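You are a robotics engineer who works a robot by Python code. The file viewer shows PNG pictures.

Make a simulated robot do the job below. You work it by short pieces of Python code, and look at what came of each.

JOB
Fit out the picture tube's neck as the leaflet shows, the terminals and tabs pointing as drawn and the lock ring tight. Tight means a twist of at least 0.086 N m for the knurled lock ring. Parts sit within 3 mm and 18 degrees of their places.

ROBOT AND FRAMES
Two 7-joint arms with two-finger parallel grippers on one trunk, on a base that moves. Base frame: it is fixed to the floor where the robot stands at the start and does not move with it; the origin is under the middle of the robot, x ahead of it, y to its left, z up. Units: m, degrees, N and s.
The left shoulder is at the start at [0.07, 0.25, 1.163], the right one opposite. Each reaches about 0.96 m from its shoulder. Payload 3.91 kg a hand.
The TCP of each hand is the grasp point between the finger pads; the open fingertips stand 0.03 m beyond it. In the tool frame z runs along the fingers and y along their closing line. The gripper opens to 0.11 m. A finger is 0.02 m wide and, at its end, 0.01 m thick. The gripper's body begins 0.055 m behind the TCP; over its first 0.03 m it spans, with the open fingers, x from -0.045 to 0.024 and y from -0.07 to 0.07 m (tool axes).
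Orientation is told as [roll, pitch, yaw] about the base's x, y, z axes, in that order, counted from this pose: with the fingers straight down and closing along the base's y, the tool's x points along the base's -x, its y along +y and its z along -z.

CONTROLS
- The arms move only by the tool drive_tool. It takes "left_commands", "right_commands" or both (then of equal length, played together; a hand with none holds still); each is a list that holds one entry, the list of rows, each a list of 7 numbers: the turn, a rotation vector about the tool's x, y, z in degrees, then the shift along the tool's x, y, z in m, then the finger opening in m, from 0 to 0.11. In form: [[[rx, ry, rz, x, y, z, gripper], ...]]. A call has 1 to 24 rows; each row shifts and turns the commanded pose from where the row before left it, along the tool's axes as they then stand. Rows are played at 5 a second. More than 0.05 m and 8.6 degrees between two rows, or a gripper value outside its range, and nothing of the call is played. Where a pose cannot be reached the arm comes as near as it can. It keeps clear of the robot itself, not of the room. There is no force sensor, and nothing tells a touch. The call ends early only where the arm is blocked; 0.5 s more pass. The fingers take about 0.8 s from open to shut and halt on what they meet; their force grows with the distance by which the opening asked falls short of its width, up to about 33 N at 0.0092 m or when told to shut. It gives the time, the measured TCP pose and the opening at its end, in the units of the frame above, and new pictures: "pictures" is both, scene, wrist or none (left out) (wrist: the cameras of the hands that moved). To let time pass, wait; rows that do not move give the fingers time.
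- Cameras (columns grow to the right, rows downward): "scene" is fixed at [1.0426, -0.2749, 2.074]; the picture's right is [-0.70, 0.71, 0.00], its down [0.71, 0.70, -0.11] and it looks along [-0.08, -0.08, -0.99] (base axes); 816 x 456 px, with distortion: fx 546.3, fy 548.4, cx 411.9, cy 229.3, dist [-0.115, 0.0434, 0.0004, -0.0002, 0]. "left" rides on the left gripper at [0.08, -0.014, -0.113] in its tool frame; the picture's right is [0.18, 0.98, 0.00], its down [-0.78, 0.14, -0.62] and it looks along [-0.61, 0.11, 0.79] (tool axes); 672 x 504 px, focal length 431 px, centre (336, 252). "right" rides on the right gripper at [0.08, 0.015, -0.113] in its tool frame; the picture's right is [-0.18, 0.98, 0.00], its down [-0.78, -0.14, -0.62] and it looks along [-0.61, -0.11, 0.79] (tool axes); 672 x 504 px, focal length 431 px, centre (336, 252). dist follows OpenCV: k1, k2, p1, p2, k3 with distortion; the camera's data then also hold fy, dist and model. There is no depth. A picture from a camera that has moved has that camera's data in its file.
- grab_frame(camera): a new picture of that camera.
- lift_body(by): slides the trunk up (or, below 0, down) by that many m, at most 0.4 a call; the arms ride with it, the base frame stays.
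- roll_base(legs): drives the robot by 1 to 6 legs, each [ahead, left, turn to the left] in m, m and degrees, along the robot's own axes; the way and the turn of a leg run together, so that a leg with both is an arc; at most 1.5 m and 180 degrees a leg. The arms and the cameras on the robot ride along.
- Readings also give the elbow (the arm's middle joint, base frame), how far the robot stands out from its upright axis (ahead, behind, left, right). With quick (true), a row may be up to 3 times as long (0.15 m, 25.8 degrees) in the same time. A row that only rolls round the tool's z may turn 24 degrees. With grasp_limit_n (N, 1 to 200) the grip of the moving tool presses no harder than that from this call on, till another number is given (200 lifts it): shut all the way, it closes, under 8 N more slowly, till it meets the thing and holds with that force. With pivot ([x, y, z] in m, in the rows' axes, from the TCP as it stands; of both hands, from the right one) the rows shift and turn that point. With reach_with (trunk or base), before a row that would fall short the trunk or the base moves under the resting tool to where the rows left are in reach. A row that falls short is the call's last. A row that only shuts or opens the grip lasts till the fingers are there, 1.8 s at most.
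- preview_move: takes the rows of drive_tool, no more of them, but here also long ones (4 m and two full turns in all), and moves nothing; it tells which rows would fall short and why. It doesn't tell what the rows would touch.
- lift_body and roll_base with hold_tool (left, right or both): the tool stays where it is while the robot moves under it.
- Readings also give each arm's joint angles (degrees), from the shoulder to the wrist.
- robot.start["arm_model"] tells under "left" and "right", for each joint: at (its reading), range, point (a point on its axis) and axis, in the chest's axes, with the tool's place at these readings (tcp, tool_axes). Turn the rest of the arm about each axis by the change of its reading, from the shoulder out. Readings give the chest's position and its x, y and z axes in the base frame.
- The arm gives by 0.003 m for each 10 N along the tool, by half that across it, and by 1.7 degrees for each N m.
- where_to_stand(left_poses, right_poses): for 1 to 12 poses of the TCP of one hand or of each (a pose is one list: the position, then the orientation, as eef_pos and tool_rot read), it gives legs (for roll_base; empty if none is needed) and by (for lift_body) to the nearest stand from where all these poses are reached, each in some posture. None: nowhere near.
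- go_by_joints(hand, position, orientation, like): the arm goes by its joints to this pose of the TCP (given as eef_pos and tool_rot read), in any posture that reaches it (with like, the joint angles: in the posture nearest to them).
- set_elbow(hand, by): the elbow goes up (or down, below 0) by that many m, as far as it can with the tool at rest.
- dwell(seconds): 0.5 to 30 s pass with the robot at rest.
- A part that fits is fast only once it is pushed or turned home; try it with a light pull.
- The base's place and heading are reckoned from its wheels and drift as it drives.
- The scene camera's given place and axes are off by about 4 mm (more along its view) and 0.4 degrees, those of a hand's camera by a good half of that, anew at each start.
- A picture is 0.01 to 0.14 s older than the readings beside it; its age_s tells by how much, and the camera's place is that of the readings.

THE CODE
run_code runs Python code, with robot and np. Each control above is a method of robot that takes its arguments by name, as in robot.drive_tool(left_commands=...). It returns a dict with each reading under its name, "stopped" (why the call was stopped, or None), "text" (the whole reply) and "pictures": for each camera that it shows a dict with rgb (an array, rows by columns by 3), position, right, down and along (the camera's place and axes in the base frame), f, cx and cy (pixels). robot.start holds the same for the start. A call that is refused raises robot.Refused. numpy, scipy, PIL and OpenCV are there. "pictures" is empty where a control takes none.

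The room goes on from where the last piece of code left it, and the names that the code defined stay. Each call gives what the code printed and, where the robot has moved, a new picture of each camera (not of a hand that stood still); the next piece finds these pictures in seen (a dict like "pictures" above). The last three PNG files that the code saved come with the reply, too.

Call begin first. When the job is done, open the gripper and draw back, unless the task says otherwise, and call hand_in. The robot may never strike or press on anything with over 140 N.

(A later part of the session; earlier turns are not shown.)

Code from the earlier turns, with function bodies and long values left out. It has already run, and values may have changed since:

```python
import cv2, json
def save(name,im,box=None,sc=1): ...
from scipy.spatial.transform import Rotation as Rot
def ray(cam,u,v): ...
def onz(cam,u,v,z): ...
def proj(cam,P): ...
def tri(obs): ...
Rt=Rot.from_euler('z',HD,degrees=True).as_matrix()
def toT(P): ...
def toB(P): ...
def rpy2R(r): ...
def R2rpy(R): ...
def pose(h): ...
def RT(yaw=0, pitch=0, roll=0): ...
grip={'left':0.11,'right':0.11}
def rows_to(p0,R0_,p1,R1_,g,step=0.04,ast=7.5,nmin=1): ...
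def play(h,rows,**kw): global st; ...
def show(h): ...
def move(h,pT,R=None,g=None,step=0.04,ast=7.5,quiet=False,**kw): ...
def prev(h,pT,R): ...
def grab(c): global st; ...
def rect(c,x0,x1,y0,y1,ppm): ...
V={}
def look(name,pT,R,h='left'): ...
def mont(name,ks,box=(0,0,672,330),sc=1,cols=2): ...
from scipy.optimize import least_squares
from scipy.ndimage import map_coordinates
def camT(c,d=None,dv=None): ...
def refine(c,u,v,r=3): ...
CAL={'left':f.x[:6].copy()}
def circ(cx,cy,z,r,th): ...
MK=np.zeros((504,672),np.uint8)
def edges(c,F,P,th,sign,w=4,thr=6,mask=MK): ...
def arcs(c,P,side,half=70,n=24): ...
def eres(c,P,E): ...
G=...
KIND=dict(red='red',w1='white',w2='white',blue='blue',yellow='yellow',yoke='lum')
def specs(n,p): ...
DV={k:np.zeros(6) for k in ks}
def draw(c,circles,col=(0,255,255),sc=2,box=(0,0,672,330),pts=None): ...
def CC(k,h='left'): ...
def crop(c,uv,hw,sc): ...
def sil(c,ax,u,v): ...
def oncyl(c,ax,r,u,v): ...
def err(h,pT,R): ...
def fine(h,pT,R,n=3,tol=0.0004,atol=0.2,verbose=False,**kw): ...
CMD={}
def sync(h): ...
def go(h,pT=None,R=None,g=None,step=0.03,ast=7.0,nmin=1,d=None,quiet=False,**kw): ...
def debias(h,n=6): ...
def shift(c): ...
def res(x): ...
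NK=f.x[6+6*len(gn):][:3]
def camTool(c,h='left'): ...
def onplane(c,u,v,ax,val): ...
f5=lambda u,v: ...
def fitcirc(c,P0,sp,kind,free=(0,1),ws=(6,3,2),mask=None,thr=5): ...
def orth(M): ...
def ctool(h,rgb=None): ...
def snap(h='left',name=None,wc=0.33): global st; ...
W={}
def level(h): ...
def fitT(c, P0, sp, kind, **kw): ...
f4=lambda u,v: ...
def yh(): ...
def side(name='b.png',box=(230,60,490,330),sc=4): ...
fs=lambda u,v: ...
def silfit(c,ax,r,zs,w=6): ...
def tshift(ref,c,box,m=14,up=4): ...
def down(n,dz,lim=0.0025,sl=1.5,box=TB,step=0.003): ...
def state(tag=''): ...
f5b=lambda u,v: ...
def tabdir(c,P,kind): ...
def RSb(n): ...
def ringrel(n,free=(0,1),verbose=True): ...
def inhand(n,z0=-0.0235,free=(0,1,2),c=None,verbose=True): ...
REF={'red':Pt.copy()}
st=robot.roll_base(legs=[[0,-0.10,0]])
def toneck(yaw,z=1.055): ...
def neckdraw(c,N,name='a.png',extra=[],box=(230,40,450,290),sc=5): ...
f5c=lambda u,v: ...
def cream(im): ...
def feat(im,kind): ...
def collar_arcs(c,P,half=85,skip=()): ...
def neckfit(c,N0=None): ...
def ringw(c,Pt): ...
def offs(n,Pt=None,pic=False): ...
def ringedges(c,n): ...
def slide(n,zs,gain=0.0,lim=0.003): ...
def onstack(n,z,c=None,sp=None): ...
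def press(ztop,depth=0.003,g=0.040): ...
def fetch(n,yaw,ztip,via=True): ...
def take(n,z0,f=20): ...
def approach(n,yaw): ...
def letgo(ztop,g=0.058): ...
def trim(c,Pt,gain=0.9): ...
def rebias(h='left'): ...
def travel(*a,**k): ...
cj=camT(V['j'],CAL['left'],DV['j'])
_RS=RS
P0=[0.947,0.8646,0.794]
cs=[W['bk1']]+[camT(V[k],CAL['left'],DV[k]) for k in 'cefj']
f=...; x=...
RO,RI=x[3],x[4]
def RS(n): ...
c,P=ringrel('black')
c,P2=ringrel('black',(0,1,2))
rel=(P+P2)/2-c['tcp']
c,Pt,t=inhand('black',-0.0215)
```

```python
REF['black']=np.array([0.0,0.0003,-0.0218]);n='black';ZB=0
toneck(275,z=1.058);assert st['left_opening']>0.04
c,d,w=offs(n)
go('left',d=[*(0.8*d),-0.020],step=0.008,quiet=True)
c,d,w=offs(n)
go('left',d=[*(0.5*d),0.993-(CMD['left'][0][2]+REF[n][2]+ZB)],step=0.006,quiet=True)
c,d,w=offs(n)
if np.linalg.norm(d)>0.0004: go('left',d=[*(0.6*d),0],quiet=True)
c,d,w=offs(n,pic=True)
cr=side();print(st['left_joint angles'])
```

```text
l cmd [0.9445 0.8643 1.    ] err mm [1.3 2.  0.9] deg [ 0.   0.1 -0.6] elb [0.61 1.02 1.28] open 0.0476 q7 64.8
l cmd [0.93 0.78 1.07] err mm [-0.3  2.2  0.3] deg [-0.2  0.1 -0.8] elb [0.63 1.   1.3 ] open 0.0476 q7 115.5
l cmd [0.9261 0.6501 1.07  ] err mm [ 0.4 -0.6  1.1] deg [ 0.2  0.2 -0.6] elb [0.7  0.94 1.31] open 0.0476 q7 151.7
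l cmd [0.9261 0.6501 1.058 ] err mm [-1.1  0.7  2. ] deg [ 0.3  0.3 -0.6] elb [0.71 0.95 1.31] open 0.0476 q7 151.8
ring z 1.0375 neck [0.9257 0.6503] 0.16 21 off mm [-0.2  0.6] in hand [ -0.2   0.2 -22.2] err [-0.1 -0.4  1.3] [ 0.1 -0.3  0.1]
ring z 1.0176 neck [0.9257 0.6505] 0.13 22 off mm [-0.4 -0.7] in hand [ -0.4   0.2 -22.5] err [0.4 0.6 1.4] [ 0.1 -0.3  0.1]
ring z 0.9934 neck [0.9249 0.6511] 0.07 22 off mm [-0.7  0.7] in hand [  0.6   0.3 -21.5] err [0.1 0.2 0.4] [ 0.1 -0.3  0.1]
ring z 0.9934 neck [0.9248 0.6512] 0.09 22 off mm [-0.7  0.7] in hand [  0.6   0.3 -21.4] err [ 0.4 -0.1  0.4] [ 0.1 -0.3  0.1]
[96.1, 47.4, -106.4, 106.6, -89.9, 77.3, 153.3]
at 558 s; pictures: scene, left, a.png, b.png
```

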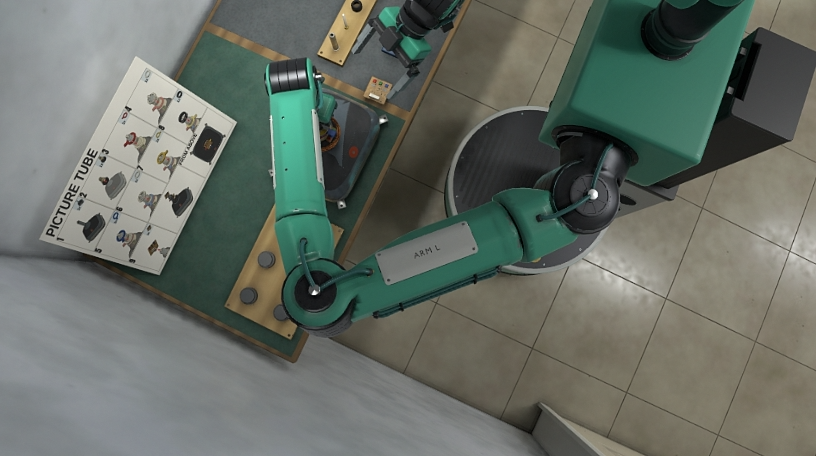

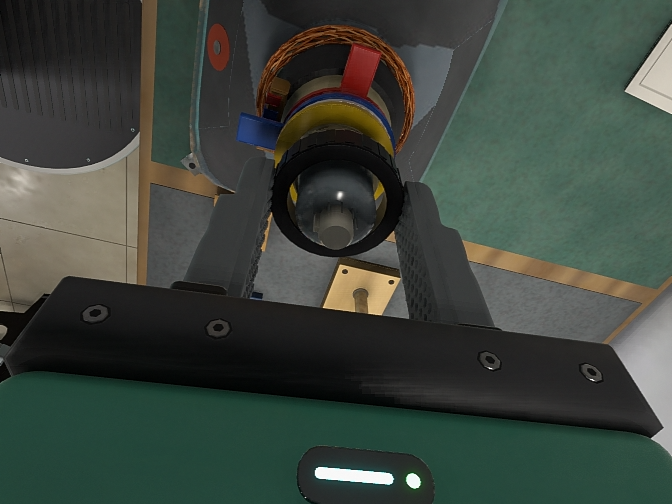

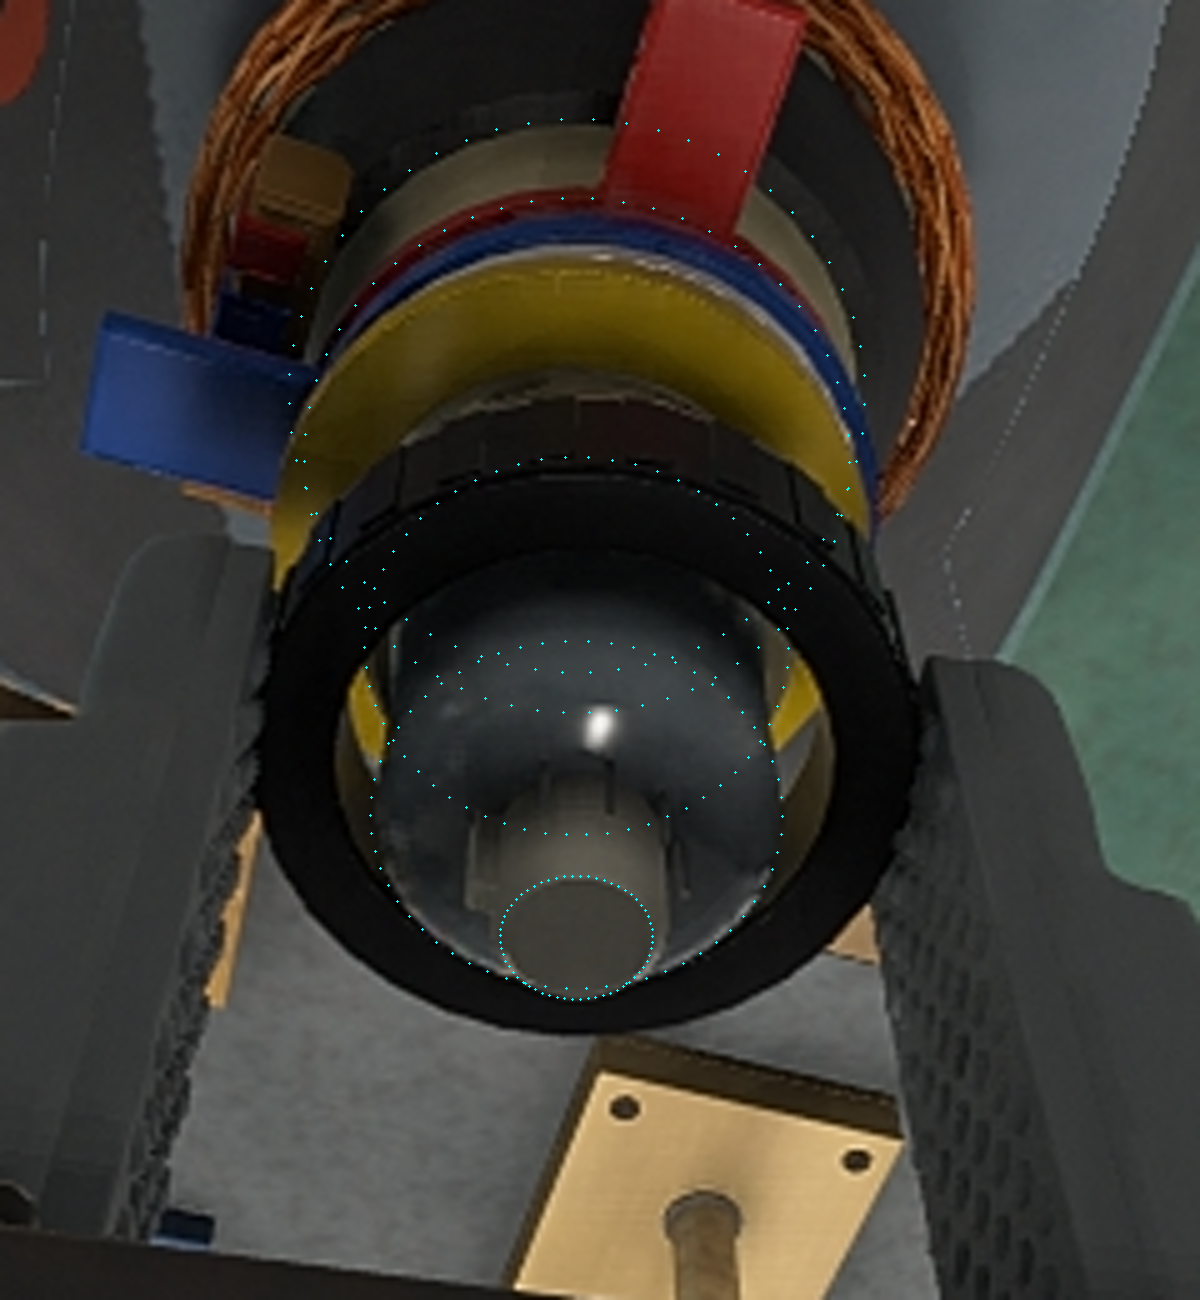

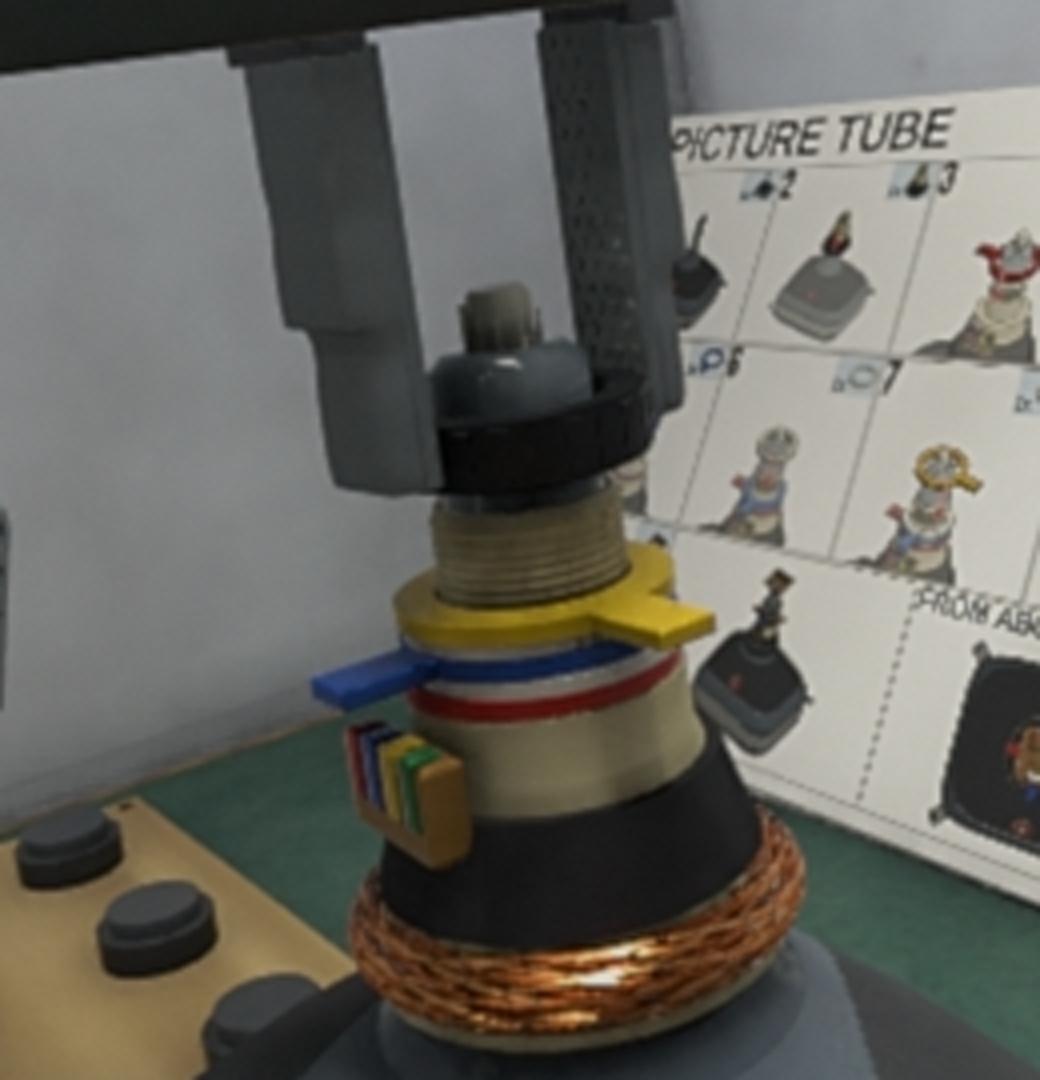

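```python
def zfit(c):
    """hand against the neck from two landmarks at different heights: the collar edge and the post's top"""
    N,q,m=neckfit(c)
    P,q2,m2=fitcirc(c,[N[0],N[1],NK[2]],[(0,0.005,'near',-1,70)],'log',free=(0,1),ws=(6,3),thr=0.5)
    return N,P
go('left',d=[-0.0003,0.0003,0],quiet=True)
rprev=snap('right')
for i in range(9):
    go('left',d=[0,0,-0.002],step=0.001,quiet=True)
    c,d,w=offs('black');cr=snap('right')
    p=proj(cr,c['tcp']+[0,0,-0.02])[0].astype(int)
    print('    ring bottom cmd %.4f'%(CMD['left'][0][2]-0.0338),'finger moved px',tshift(rprev,cr,(p[0]+18,p[1]-22,p[0]+55,p[1]+25),m=6),'ring in hand',tshift(W['bkh'],c,(290,135,385,168),m=6));rprev=cr
    if (c['tcp']-CMD['left'][0])[2]>0.0022: break
cr=side()
```

```text
ring z 0.9906 neck [0.9248 0.6507] 0.08 22 off mm [-0.1  0.9] in hand [ -0.3   0.2 -22.4] err [ 0.  -1.1 -0.4] [ 0.1 -0.3  0.1]
    ring bottom cmd 0.9790 finger moved px [-0.5  -3.25  0.94] ring in hand [0.   0.   0.55]
ring z 0.9893 neck [0.9253 0.6512] 0.09 22 off mm [0.6 0.2] in hand [ -0.9   0.1 -22.9] err [-0.1  0.   0.3] [ 0.1 -0.3  0.1]
    ring bottom cmd 0.9770 finger moved px [ 0.5  -3.25  0.95] ring in hand [0.   0.   0.51]
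ring z 0.9873 neck [0.9254 0.6506] 0.05 22 off mm [-0.1  0.7] in hand [ -0.6   0.2 -22.7] err [ 0.7 -1.   0.3] [ 0.1 -0.3  0.1]
    ring bottom cmd 0.9750 finger moved px [-1.25 -2.    0.94] ring in hand [0.   0.   0.51]
ring z 0.9848 neck [0.9253 0.6506] 0.08 22 off mm [-0.4  0.1] in hand [ -0.4   0.2 -22.5] err [ 0.9 -0.5 -0.2] [ 0.1 -0.3  0.1]
    ring bottom cmd 0.9730 finger moved px [-0.5  -3.5   0.98] ring in hand [0.  0.  0.5]
ring z 0.9838 neck [0.925  0.6509] 0.11 22 off mm [-0.  0.] in hand [ -0.5   0.2 -22.5] err [ 0.2 -0.   0.8] [ 0.  -0.2  0.1]
    ring bottom cmd 0.9710 finger moved px [ 0.25 -2.    0.98] ring in hand [ 0.   -0.25  0.47]
ring z 0.9811 neck [0.9256 0.6506] 0.1 22 off mm [-0.2  0. ] in hand [ -0.9   0.1 -22.9] err [ 1.  -0.4  0.1] [-0.1 -0.3  0.1]
    ring bottom cmd 0.9690 finger moved px [-0.5  -3.5   0.96] ring in hand [0.   0.   0.45]
ring z 0.9792 neck [0.9251 0.6508] 0.08 22 off mm [-0.3  0.1] in hand [ -1.3   0.  -23.3] err [ 0.6 -0.2  0.2] [-0.1 -0.3  0.1]
    ring bottom cmd 0.9670 finger moved px [-0.25 -2.25  0.96] ring in hand [0.   0.   0.45]
ring z 0.9773 neck [0.9254 0.6519] 0.09 22 off mm [-0.3  0.7] in hand [  1.4   0.5 -21. ] err [0.9 0.3 0.3] [-0.1 -0.2  0.1]
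    ring bottom cmd 0.9650 finger moved px [-0.5  -2.5   0.97] ring in hand [0.   0.5  0.44]
ring z 0.9767 neck [0.9254 0.652 ] 0.15 22 off mm [-0.4  0.8] in hand [  1.2   0.5 -21.3] err [0.9 0.3 1.7] [-0.1 -0.3  0.1]
    ring bottom cmd 0.9630 finger moved px [-0.25  0.    0.99] ring in hand [0.   0.5  0.45]
at 577 s; pictures: scene, left, b.png
```

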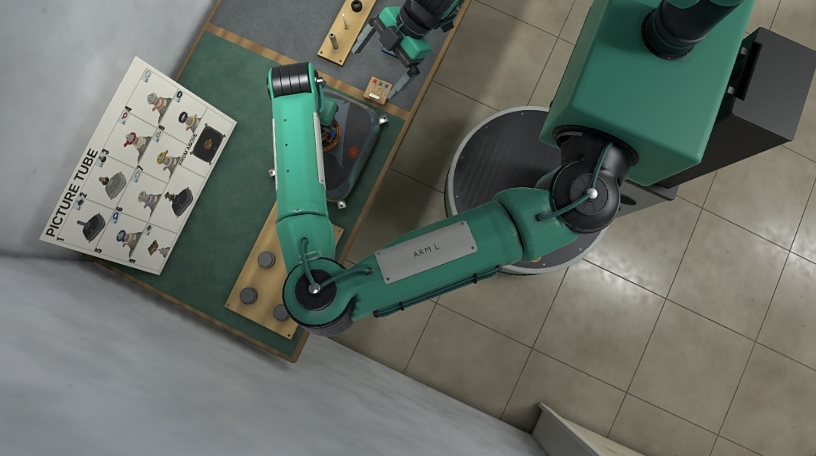

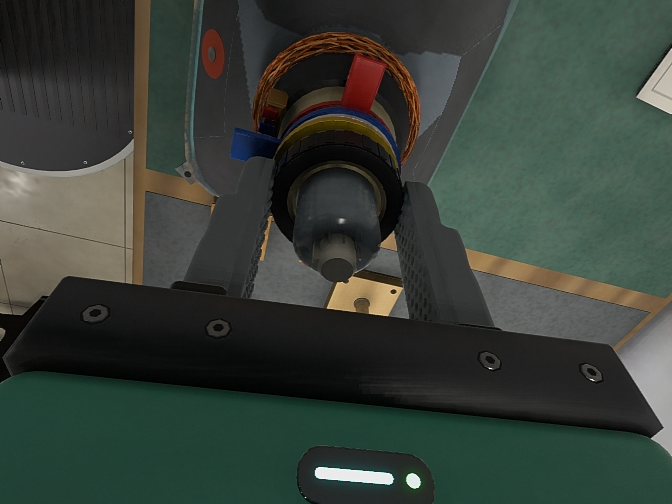

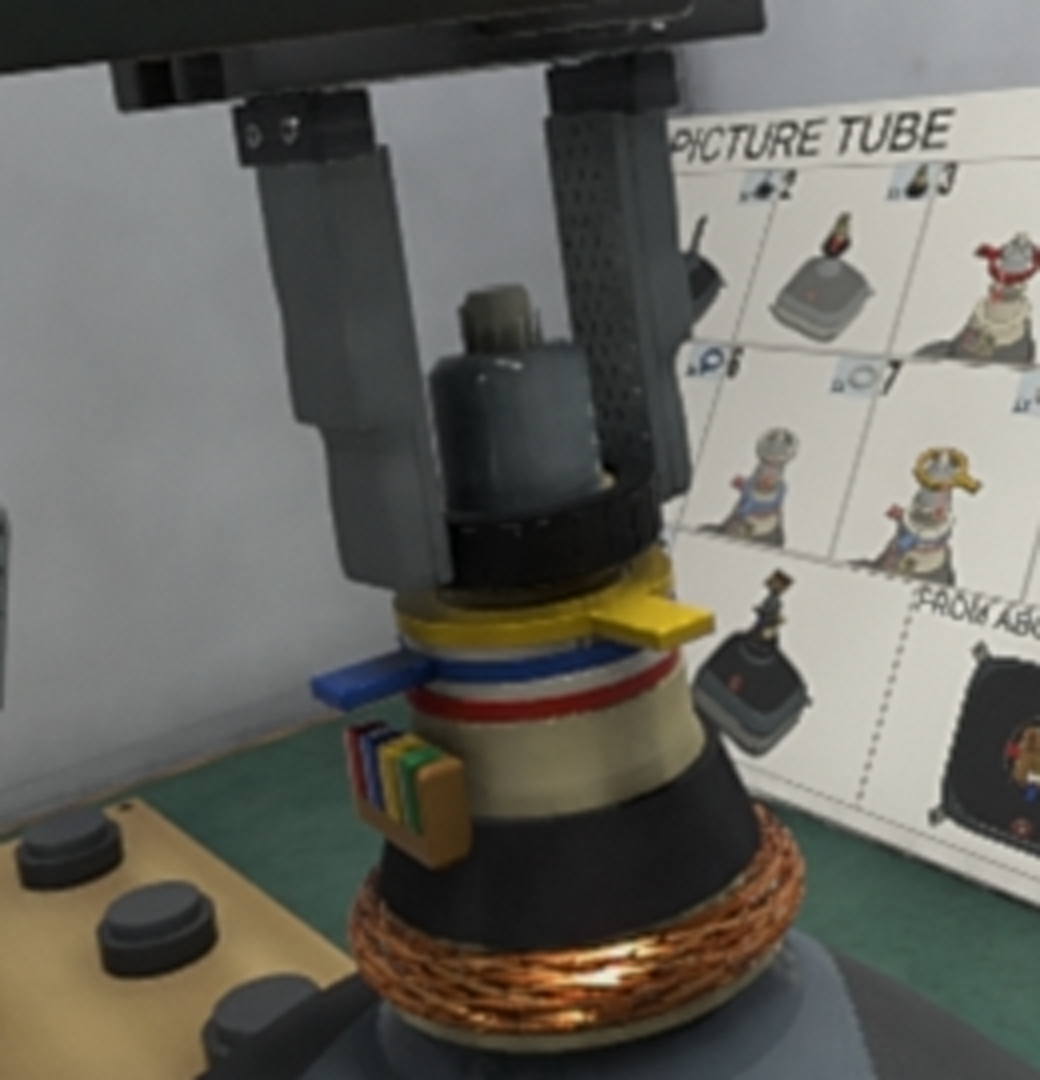

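```python
rbase=snap('right');YAW=275.
def knurl(c,P=None):
    """phase of the ribs on the near side, in the tool frame (deg)"""
    t=dict(c['tool']);Fl=np.diag([1,-1,-1.])
    for k in('position','right','down','along'): t[k]=Fl@t[k]
    P=REF['black'] if P is None else P
    th=np.radians(np.arange(-60,60,0.25));g=c['rgb'].astype(float).mean(2)
    rows=[]
    for dz in np.arange(0.002,-0.0145,-0.00025):
        uv=proj(t,circ(P[0],P[1],P[2]+dz,0.0245,th));rows.append(map_coordinates(g,[uv[:,1],uv[:,0]],order=1))
    return np.array(rows)
KN=[]
def obs_(tag=''):
    c=snap();cr=snap('right');e=c['tcp']-CMD['left'][0]
    KN.append(knurl(c))
    print(tag,'yaw %.0f'%YAW,'tcp',c['tcp'],'err',(e*1000).round(1),err('left',*CMD['left'])[1].round(1),'open',st['left_opening'],'q7',st['left_joint angles'][6],
      'terminals',tshift(rbase,cr,(372,112,405,150),m=10)[:2],'ytab',tshift(rbase,cr,(308,165,345,185),m=10)[:2],'btab',tshift(rbase,cr,(382,150,415,170),m=10)[:2])
    return c,cr
def turn(a,dz=0,ast=6,**kw):
    global YAW
    YAW+=a
    go('left',R=Rt@Rot.from_euler('z',a,degrees=True).as_matrix()@Rt.T@CMD['left'][1],d=[0,0,dz],ast=ast,quiet=True,**kw)
def knpic(name='a.png',n=12):
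    im=np.vstack([np.vstack([np.clip((k/70)**0.7*255,0,255),np.full((2,k.shape[1]),255)]) for k in KN[-n:]]).astype(np.uint8)
    save(name,im,None,2)
obs_()
go('left',g=0.0,grasp_limit_n=8,nmin=2,quiet=True);obs_()
for i in range(4):
    turn(-45,-0.00025);c,cr=obs_()
knpic();cr=side()
```

```text
yaw 275 tcp [0.9259 0.6513 0.9985] err [0.9 0.3 1.7] [-0.1 -0.3  0.1] open 0.0475 q7 153.2 terminals [0. 0.] ytab [0. 0.] btab [0. 0.]
 yaw 275 tcp [0.9258 0.6512 0.9983] err [0.8 0.3 1.5] [-0.3 -0.3  0. ] open 0.0482 q7 153.0 terminals [0. 0.] ytab [0. 0.] btab [-0.25  0.  ]
 yaw 230 tcp [0.9261 0.6507 0.998 ] err [ 1.1 -0.2  1.5] [-0.3 -0.2  0.2] open 0.0482 q7 108.1 terminals [0. 0.] ytab [0. 0.] btab [0.25 0.  ]
 yaw 185 tcp [0.926  0.6498 0.9974] err [ 0.9 -1.2  1.1] [-0.4 -0.4  0.1] open 0.0482 q7 63.0 terminals [0.25 0.  ] ytab [ 0.25 -0.25] btab [0.25 0.  ]
 yaw 140 tcp [0.926  0.6499 0.9968] err [ 1.  -1.   0.8] [-0.6 -0.  -0.2] open 0.0482 q7 17.5 terminals [0. 0.] ytab [0. 0.] btab [0.25 0.  ]
 yaw 95 tcp [0.9254 0.6504 0.9968] err [ 0.4 -0.5  1. ] [-0.2 -0.2  0.2] open 0.048 q7 -26.7 terminals [0. 0.] ytab [0. 0.] btab [0. 0.]
at 592 s; pictures: scene, left, a.png, b.png
```

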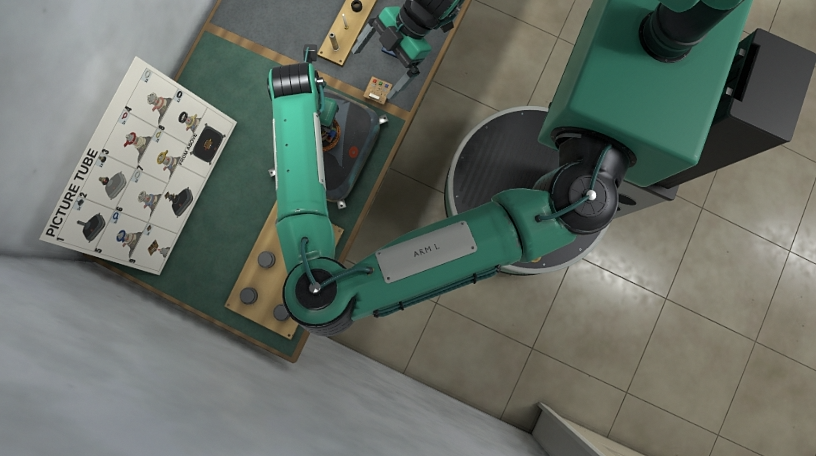

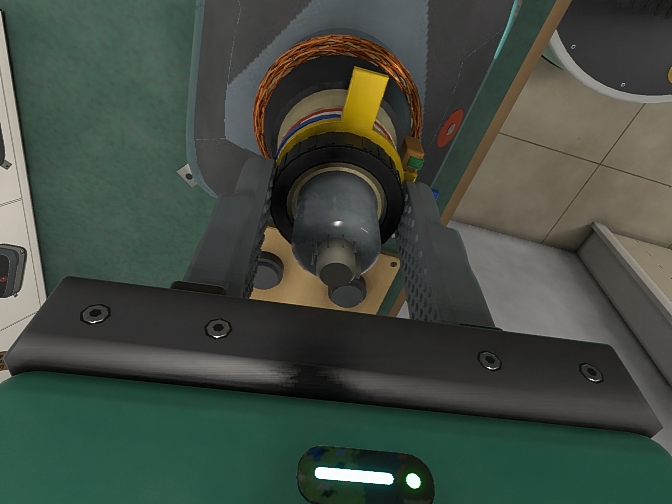

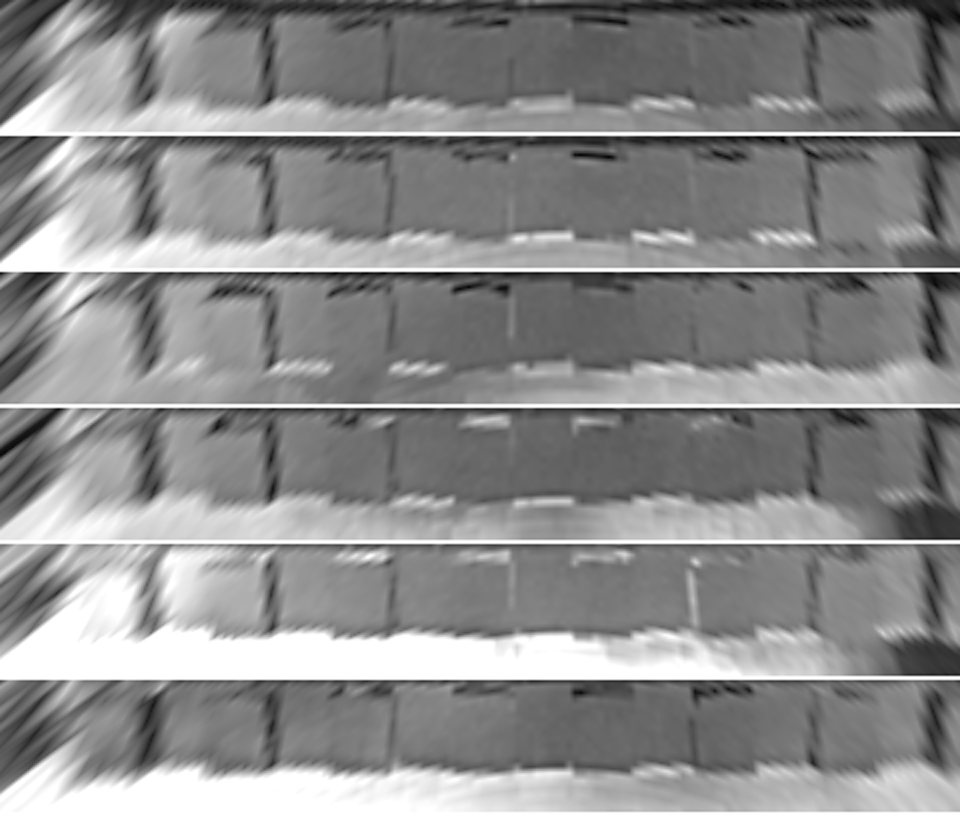

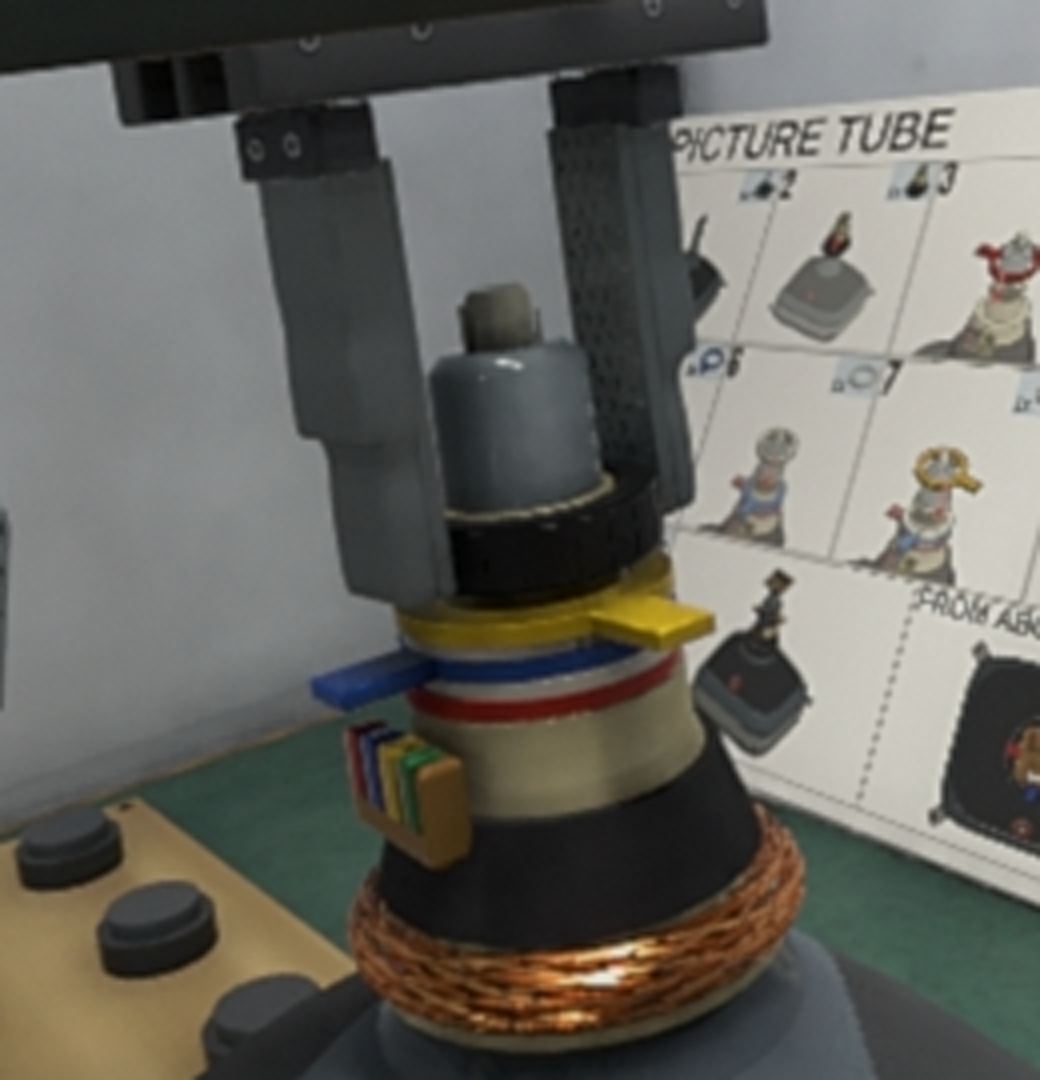

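```python
for a in(-37,-37,-37,-22):
    turn(a,0);c,cr=obs_()
knpic(n=5);cr=side()
```

```text
yaw 58 tcp [0.9256 0.6507 0.9964] err [ 0.6 -0.3  0.6] [-0.3 -0.1  0.1] open 0.048 q7 -64.0 terminals [0.25 0.  ] ytab [0.25 0.  ] btab [0.5  0.25]
 yaw 21 tcp [0.9255 0.6508 0.9964] err [ 0.5 -0.1  0.6] [-0.2  0.  -0.1] open 0.048 q7 -101.2 terminals [0.25 0.  ] ytab [0.5 0. ] btab [0.25 0.  ]
 yaw -16 tcp [0.9253 0.6506 0.9962] err [ 0.3 -0.3  0.4] [-0.4 -0.2 -0. ] open 0.048 q7 -138.0 terminals [0.5 0. ] ytab [0.25 0.  ] btab [0.5  0.25]
 yaw -38 tcp [0.9252 0.6509 0.996 ] err [ 0.2 -0.1  0.2] [-0.3 -0.1 -0.4] open 0.048 q7 -160.5 terminals [0.5 0. ] ytab [0.25 0.25] btab [0.5  0.25]
at 602 s; pictures: scene, left, a.png, b.png
```

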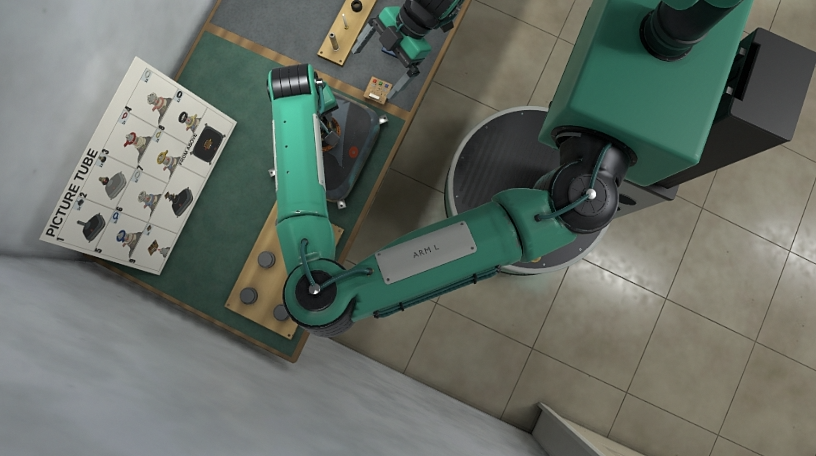

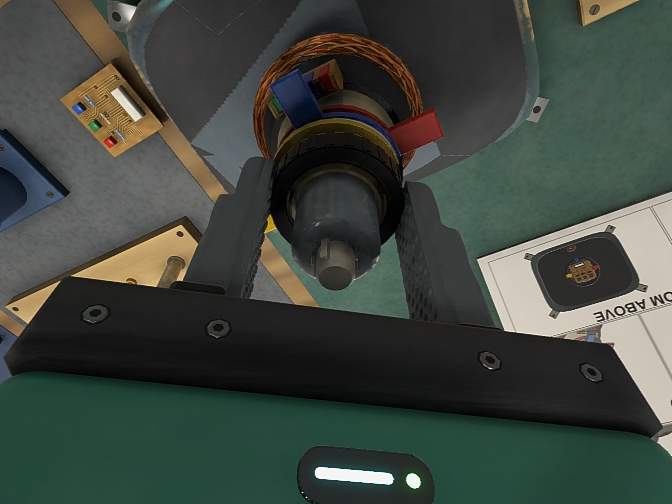

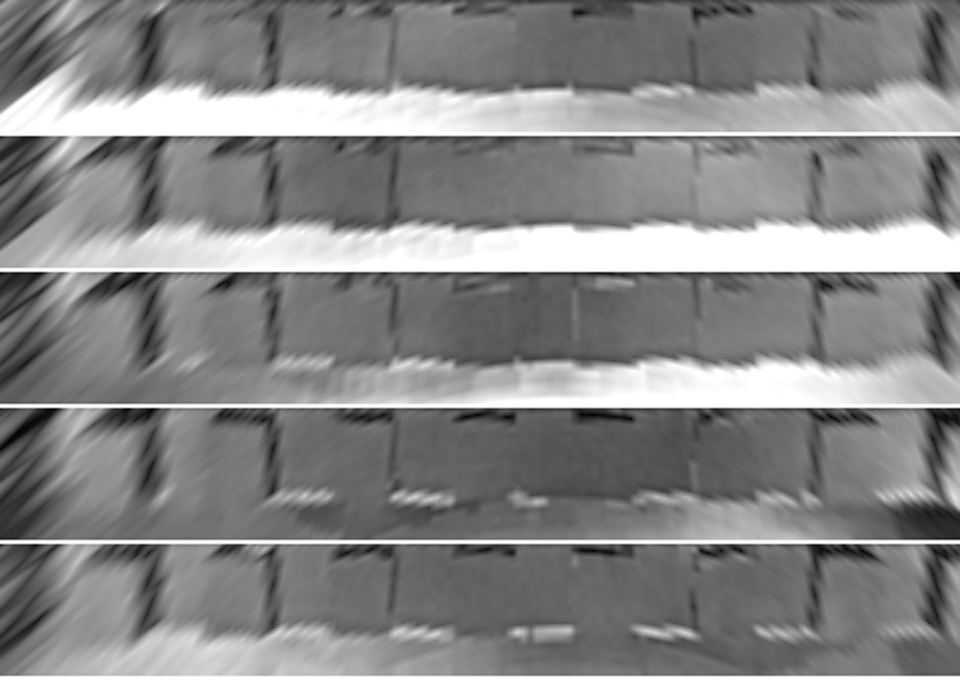

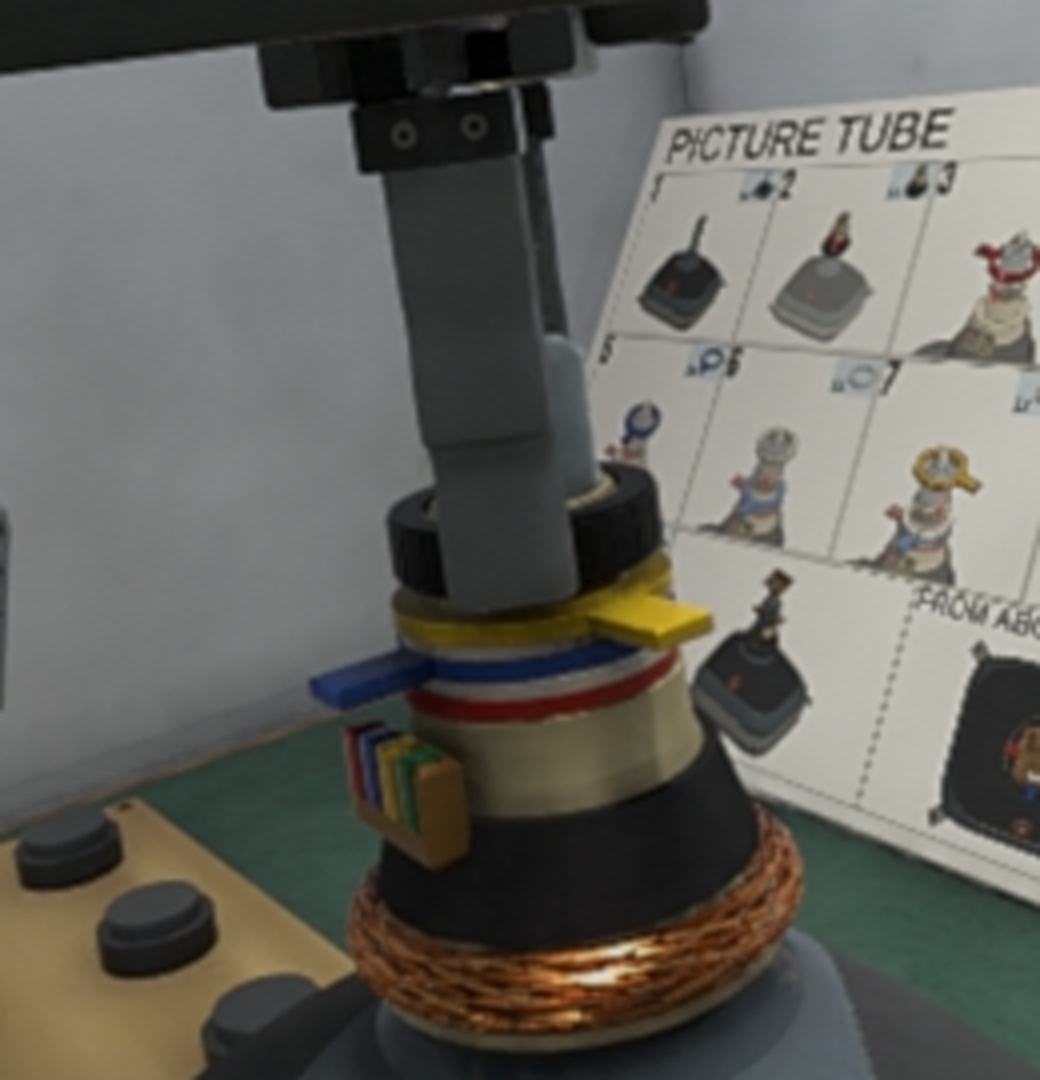

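```python
def ringz(cr):
    """top of the lock ring from the side camera, against the picture at the thread's start"""
    return tshift(rbase,cr,(335,198,370,210),m=6)
def rewind(to=275,dz=0):
    global YAW
    go('left',g=0.062,quiet=True);go('left',nmin=2,quiet=True)
    a=to-YAW;n=int(np.ceil(abs(a)/15))
    play('left',[[0,0,-a/n,0,0,0,0.062]]*n)
    CMD['left'][1]=CMD['left'][1]@Rot.from_euler('z',-a,degrees=True).as_matrix();YAW=to
    go('left',d=[0,0,dz],quiet=True)
    c=snap();N,q,m=neckfit(c);d=(N-c['tcp'])[:2];print('neck off mm',(d*1000).round(1),q,m)
    return c,d
c,d=rewind(275,0.0005)
cr=side('a.png',box=(300,150,420,270),sc=8)
save('b.png',np.ascontiguousarray(rbase['rgb'][150:270,300:420][::-1,::-1]),None,8)
```

```text
neck off mm [-1.  -0.9] 0.07 21
at 610 s; pictures: scene, left, a.png, b.png
```

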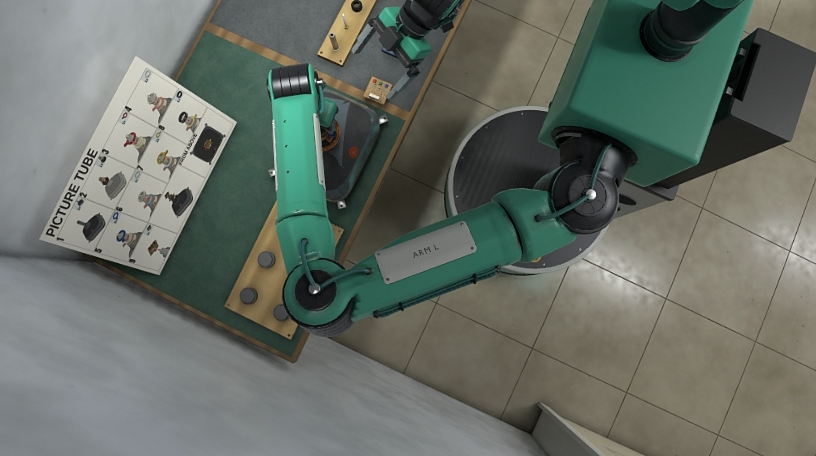

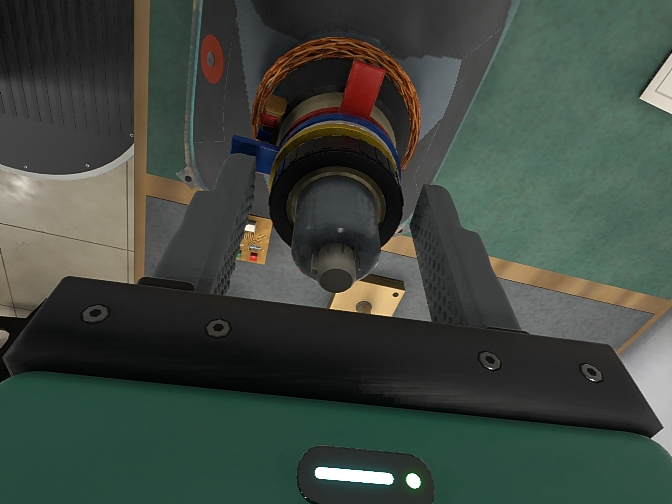

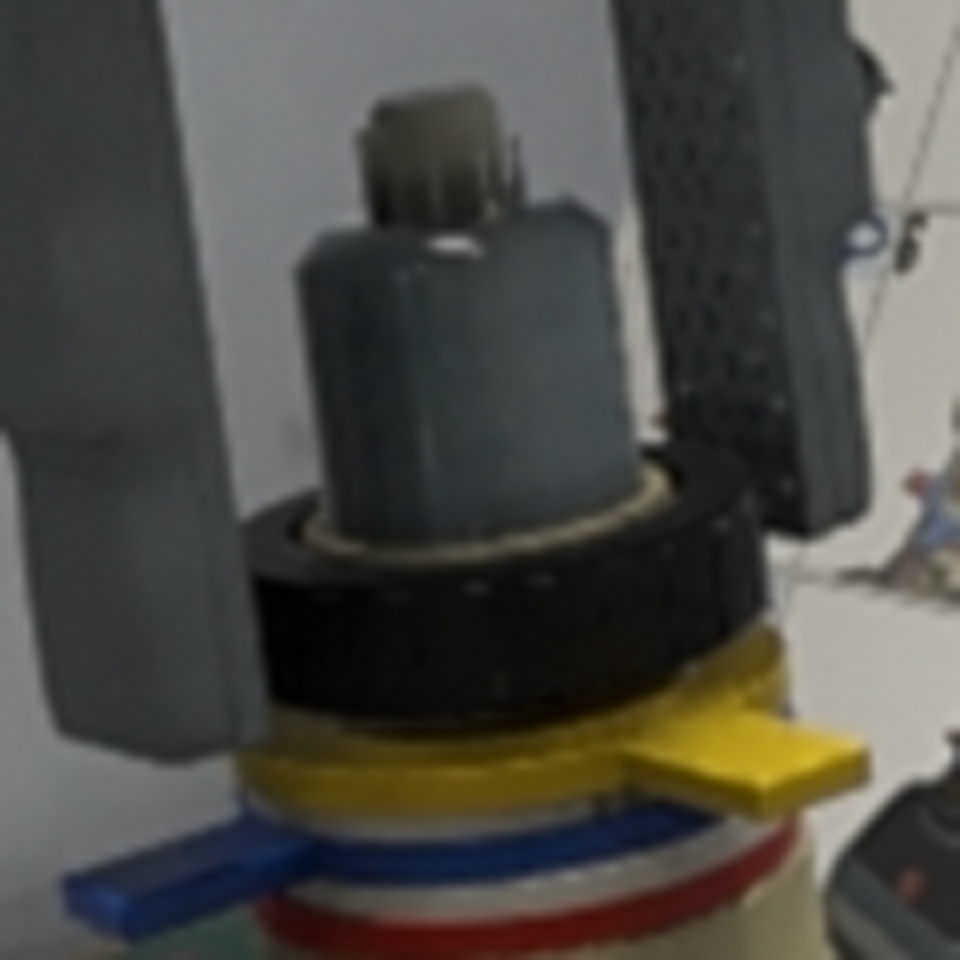

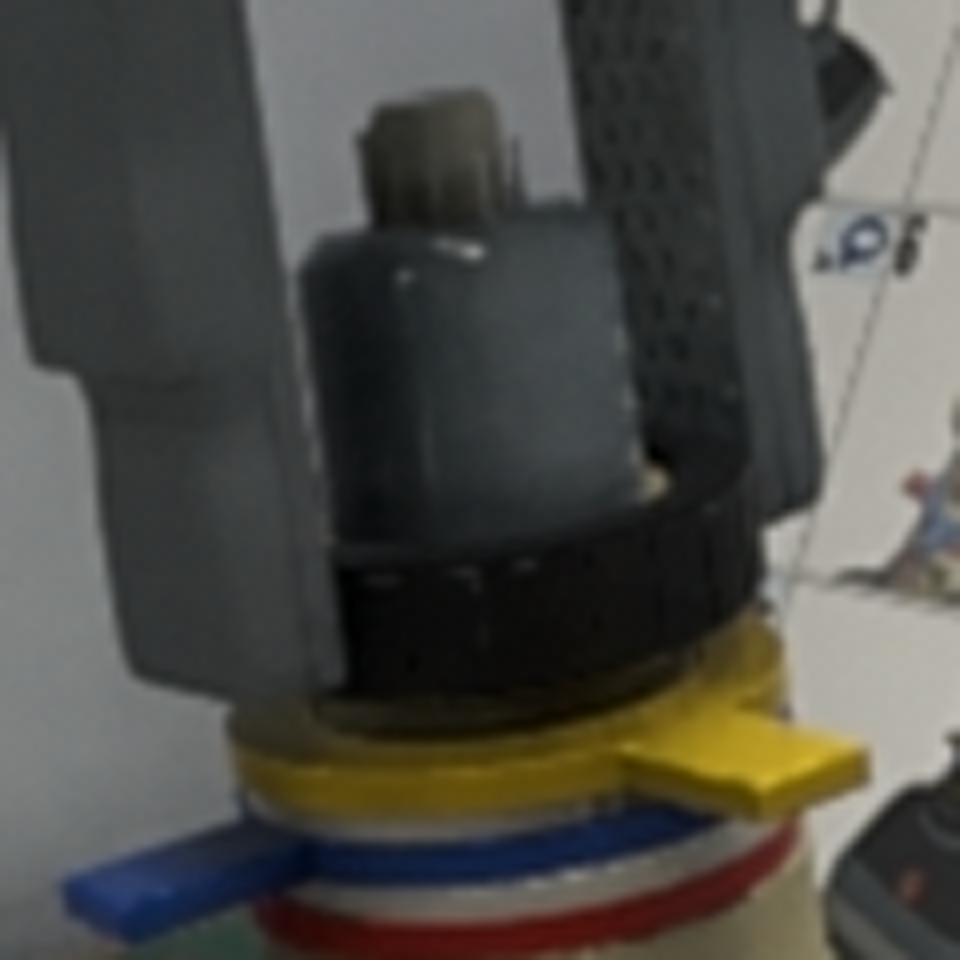

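```python
go('left',d=[-0.0003,-0.0003,0],quiet=True)
go('left',g=0.0,grasp_limit_n=8,quiet=True);go('left',nmin=2,quiet=True)
def phase(k):
    pr=k[14:40].mean(0);pr=pr-cv2.GaussianBlur(pr[None],(0,0),6)[0]
    th=np.arange(-60,60,0.25);o=[]
    for m in((th>-48)&(th<-18),(th>25)&(th<55)):
        w=np.clip(-pr[m],0,None)**2;o.append(np.angle((w*np.exp(2j*np.pi*th[m]/15)).sum())*15/2/np.pi%15)
    return np.round(o,1)
obs_();print('  phase',phase(KN[-1]))
for a in(-52,-52,-52,-52,-37,-37,-31):
    turn(a,a/360*0.002);c,cr=obs_();print('  phase',phase(KN[-1]))
knpic(n=8);cr=side(box=(300,150,420,270),sc=8)
```

```text
yaw 275 tcp [0.9255 0.6513 0.997 ] err [0.8 0.6 0.7] [-0.2 -0.2 -0.2] open 0.0491 q7 152.6 terminals [0. 0.] ytab [0. 0.] btab [0.   0.25]
  phase [ 8. 14.]
 yaw 223 tcp [0.9265 0.6505 0.9962] err [ 1.8 -0.1  0.2] [-0.1 -0.2 -0.4] open 0.0495 q7 100.7 terminals [0.75 0.  ] ytab [0.5  0.25] btab [0.75 0.25]
  phase [7.9 1.3]
 yaw 171 tcp [0.9259 0.6503 0.9967] err [ 1.2 -0.3  1. ] [-0.3 -0.4 -0.7] open 0.0495 q7 48.3 terminals [1.   0.25] ytab [0.75 0.  ] btab [0.75 0.25]
  phase [ 7.  13.4]
 yaw 119 tcp [0.9254 0.6506 0.9958] err [ 0.7 -0.1  0.3] [-0.3 -0.4 -0.5] open 0.0494 q7 -3.3 terminals [1. 0.] ytab [0.75 0.25] btab [0.75 0.25]
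  phase [ 7.2 14.2]
 yaw 67 tcp [0.9251 0.6503 0.9956] err [ 0.4 -0.3  0.5] [-0.4 -0.2 -0.3] open 0.0497 q7 -55.4 terminals [0.5 0. ] ytab [0.5 0. ] btab [0.5  0.25]
  phase [ 7.3 14.6]
 yaw 30 tcp [0.9254 0.6506 0.9958] err [0.7 0.  0.9] [-0.3 -0.1 -0.3] open 0.0497 q7 -92.3 terminals [0.25 0.  ] ytab [0.25 0.  ] btab [0.25 0.  ]
  phase [ 7.2 14.9]
 yaw -7 tcp [0.9258 0.6507 0.9955] err [1.1 0.  0.7] [-0.1 -0.3 -0.3] open 0.0497 q7 -129.1 terminals [0.25 0.  ] ytab [0.25 0.  ] btab [0.25 0.25]
  phase [7.4 0.2]
 yaw -38 tcp [0.9256 0.6507 0.9952] err [0.9 0.1 0.6] [-0.3 -0.3 -0.4] open 0.0497 q7 -160.5 terminals [0. 0.] ytab [0. 0.] btab [0.   0.25]
  phase [7.6 0.5]
at 634 s; pictures: scene, left, a.png, b.png
```

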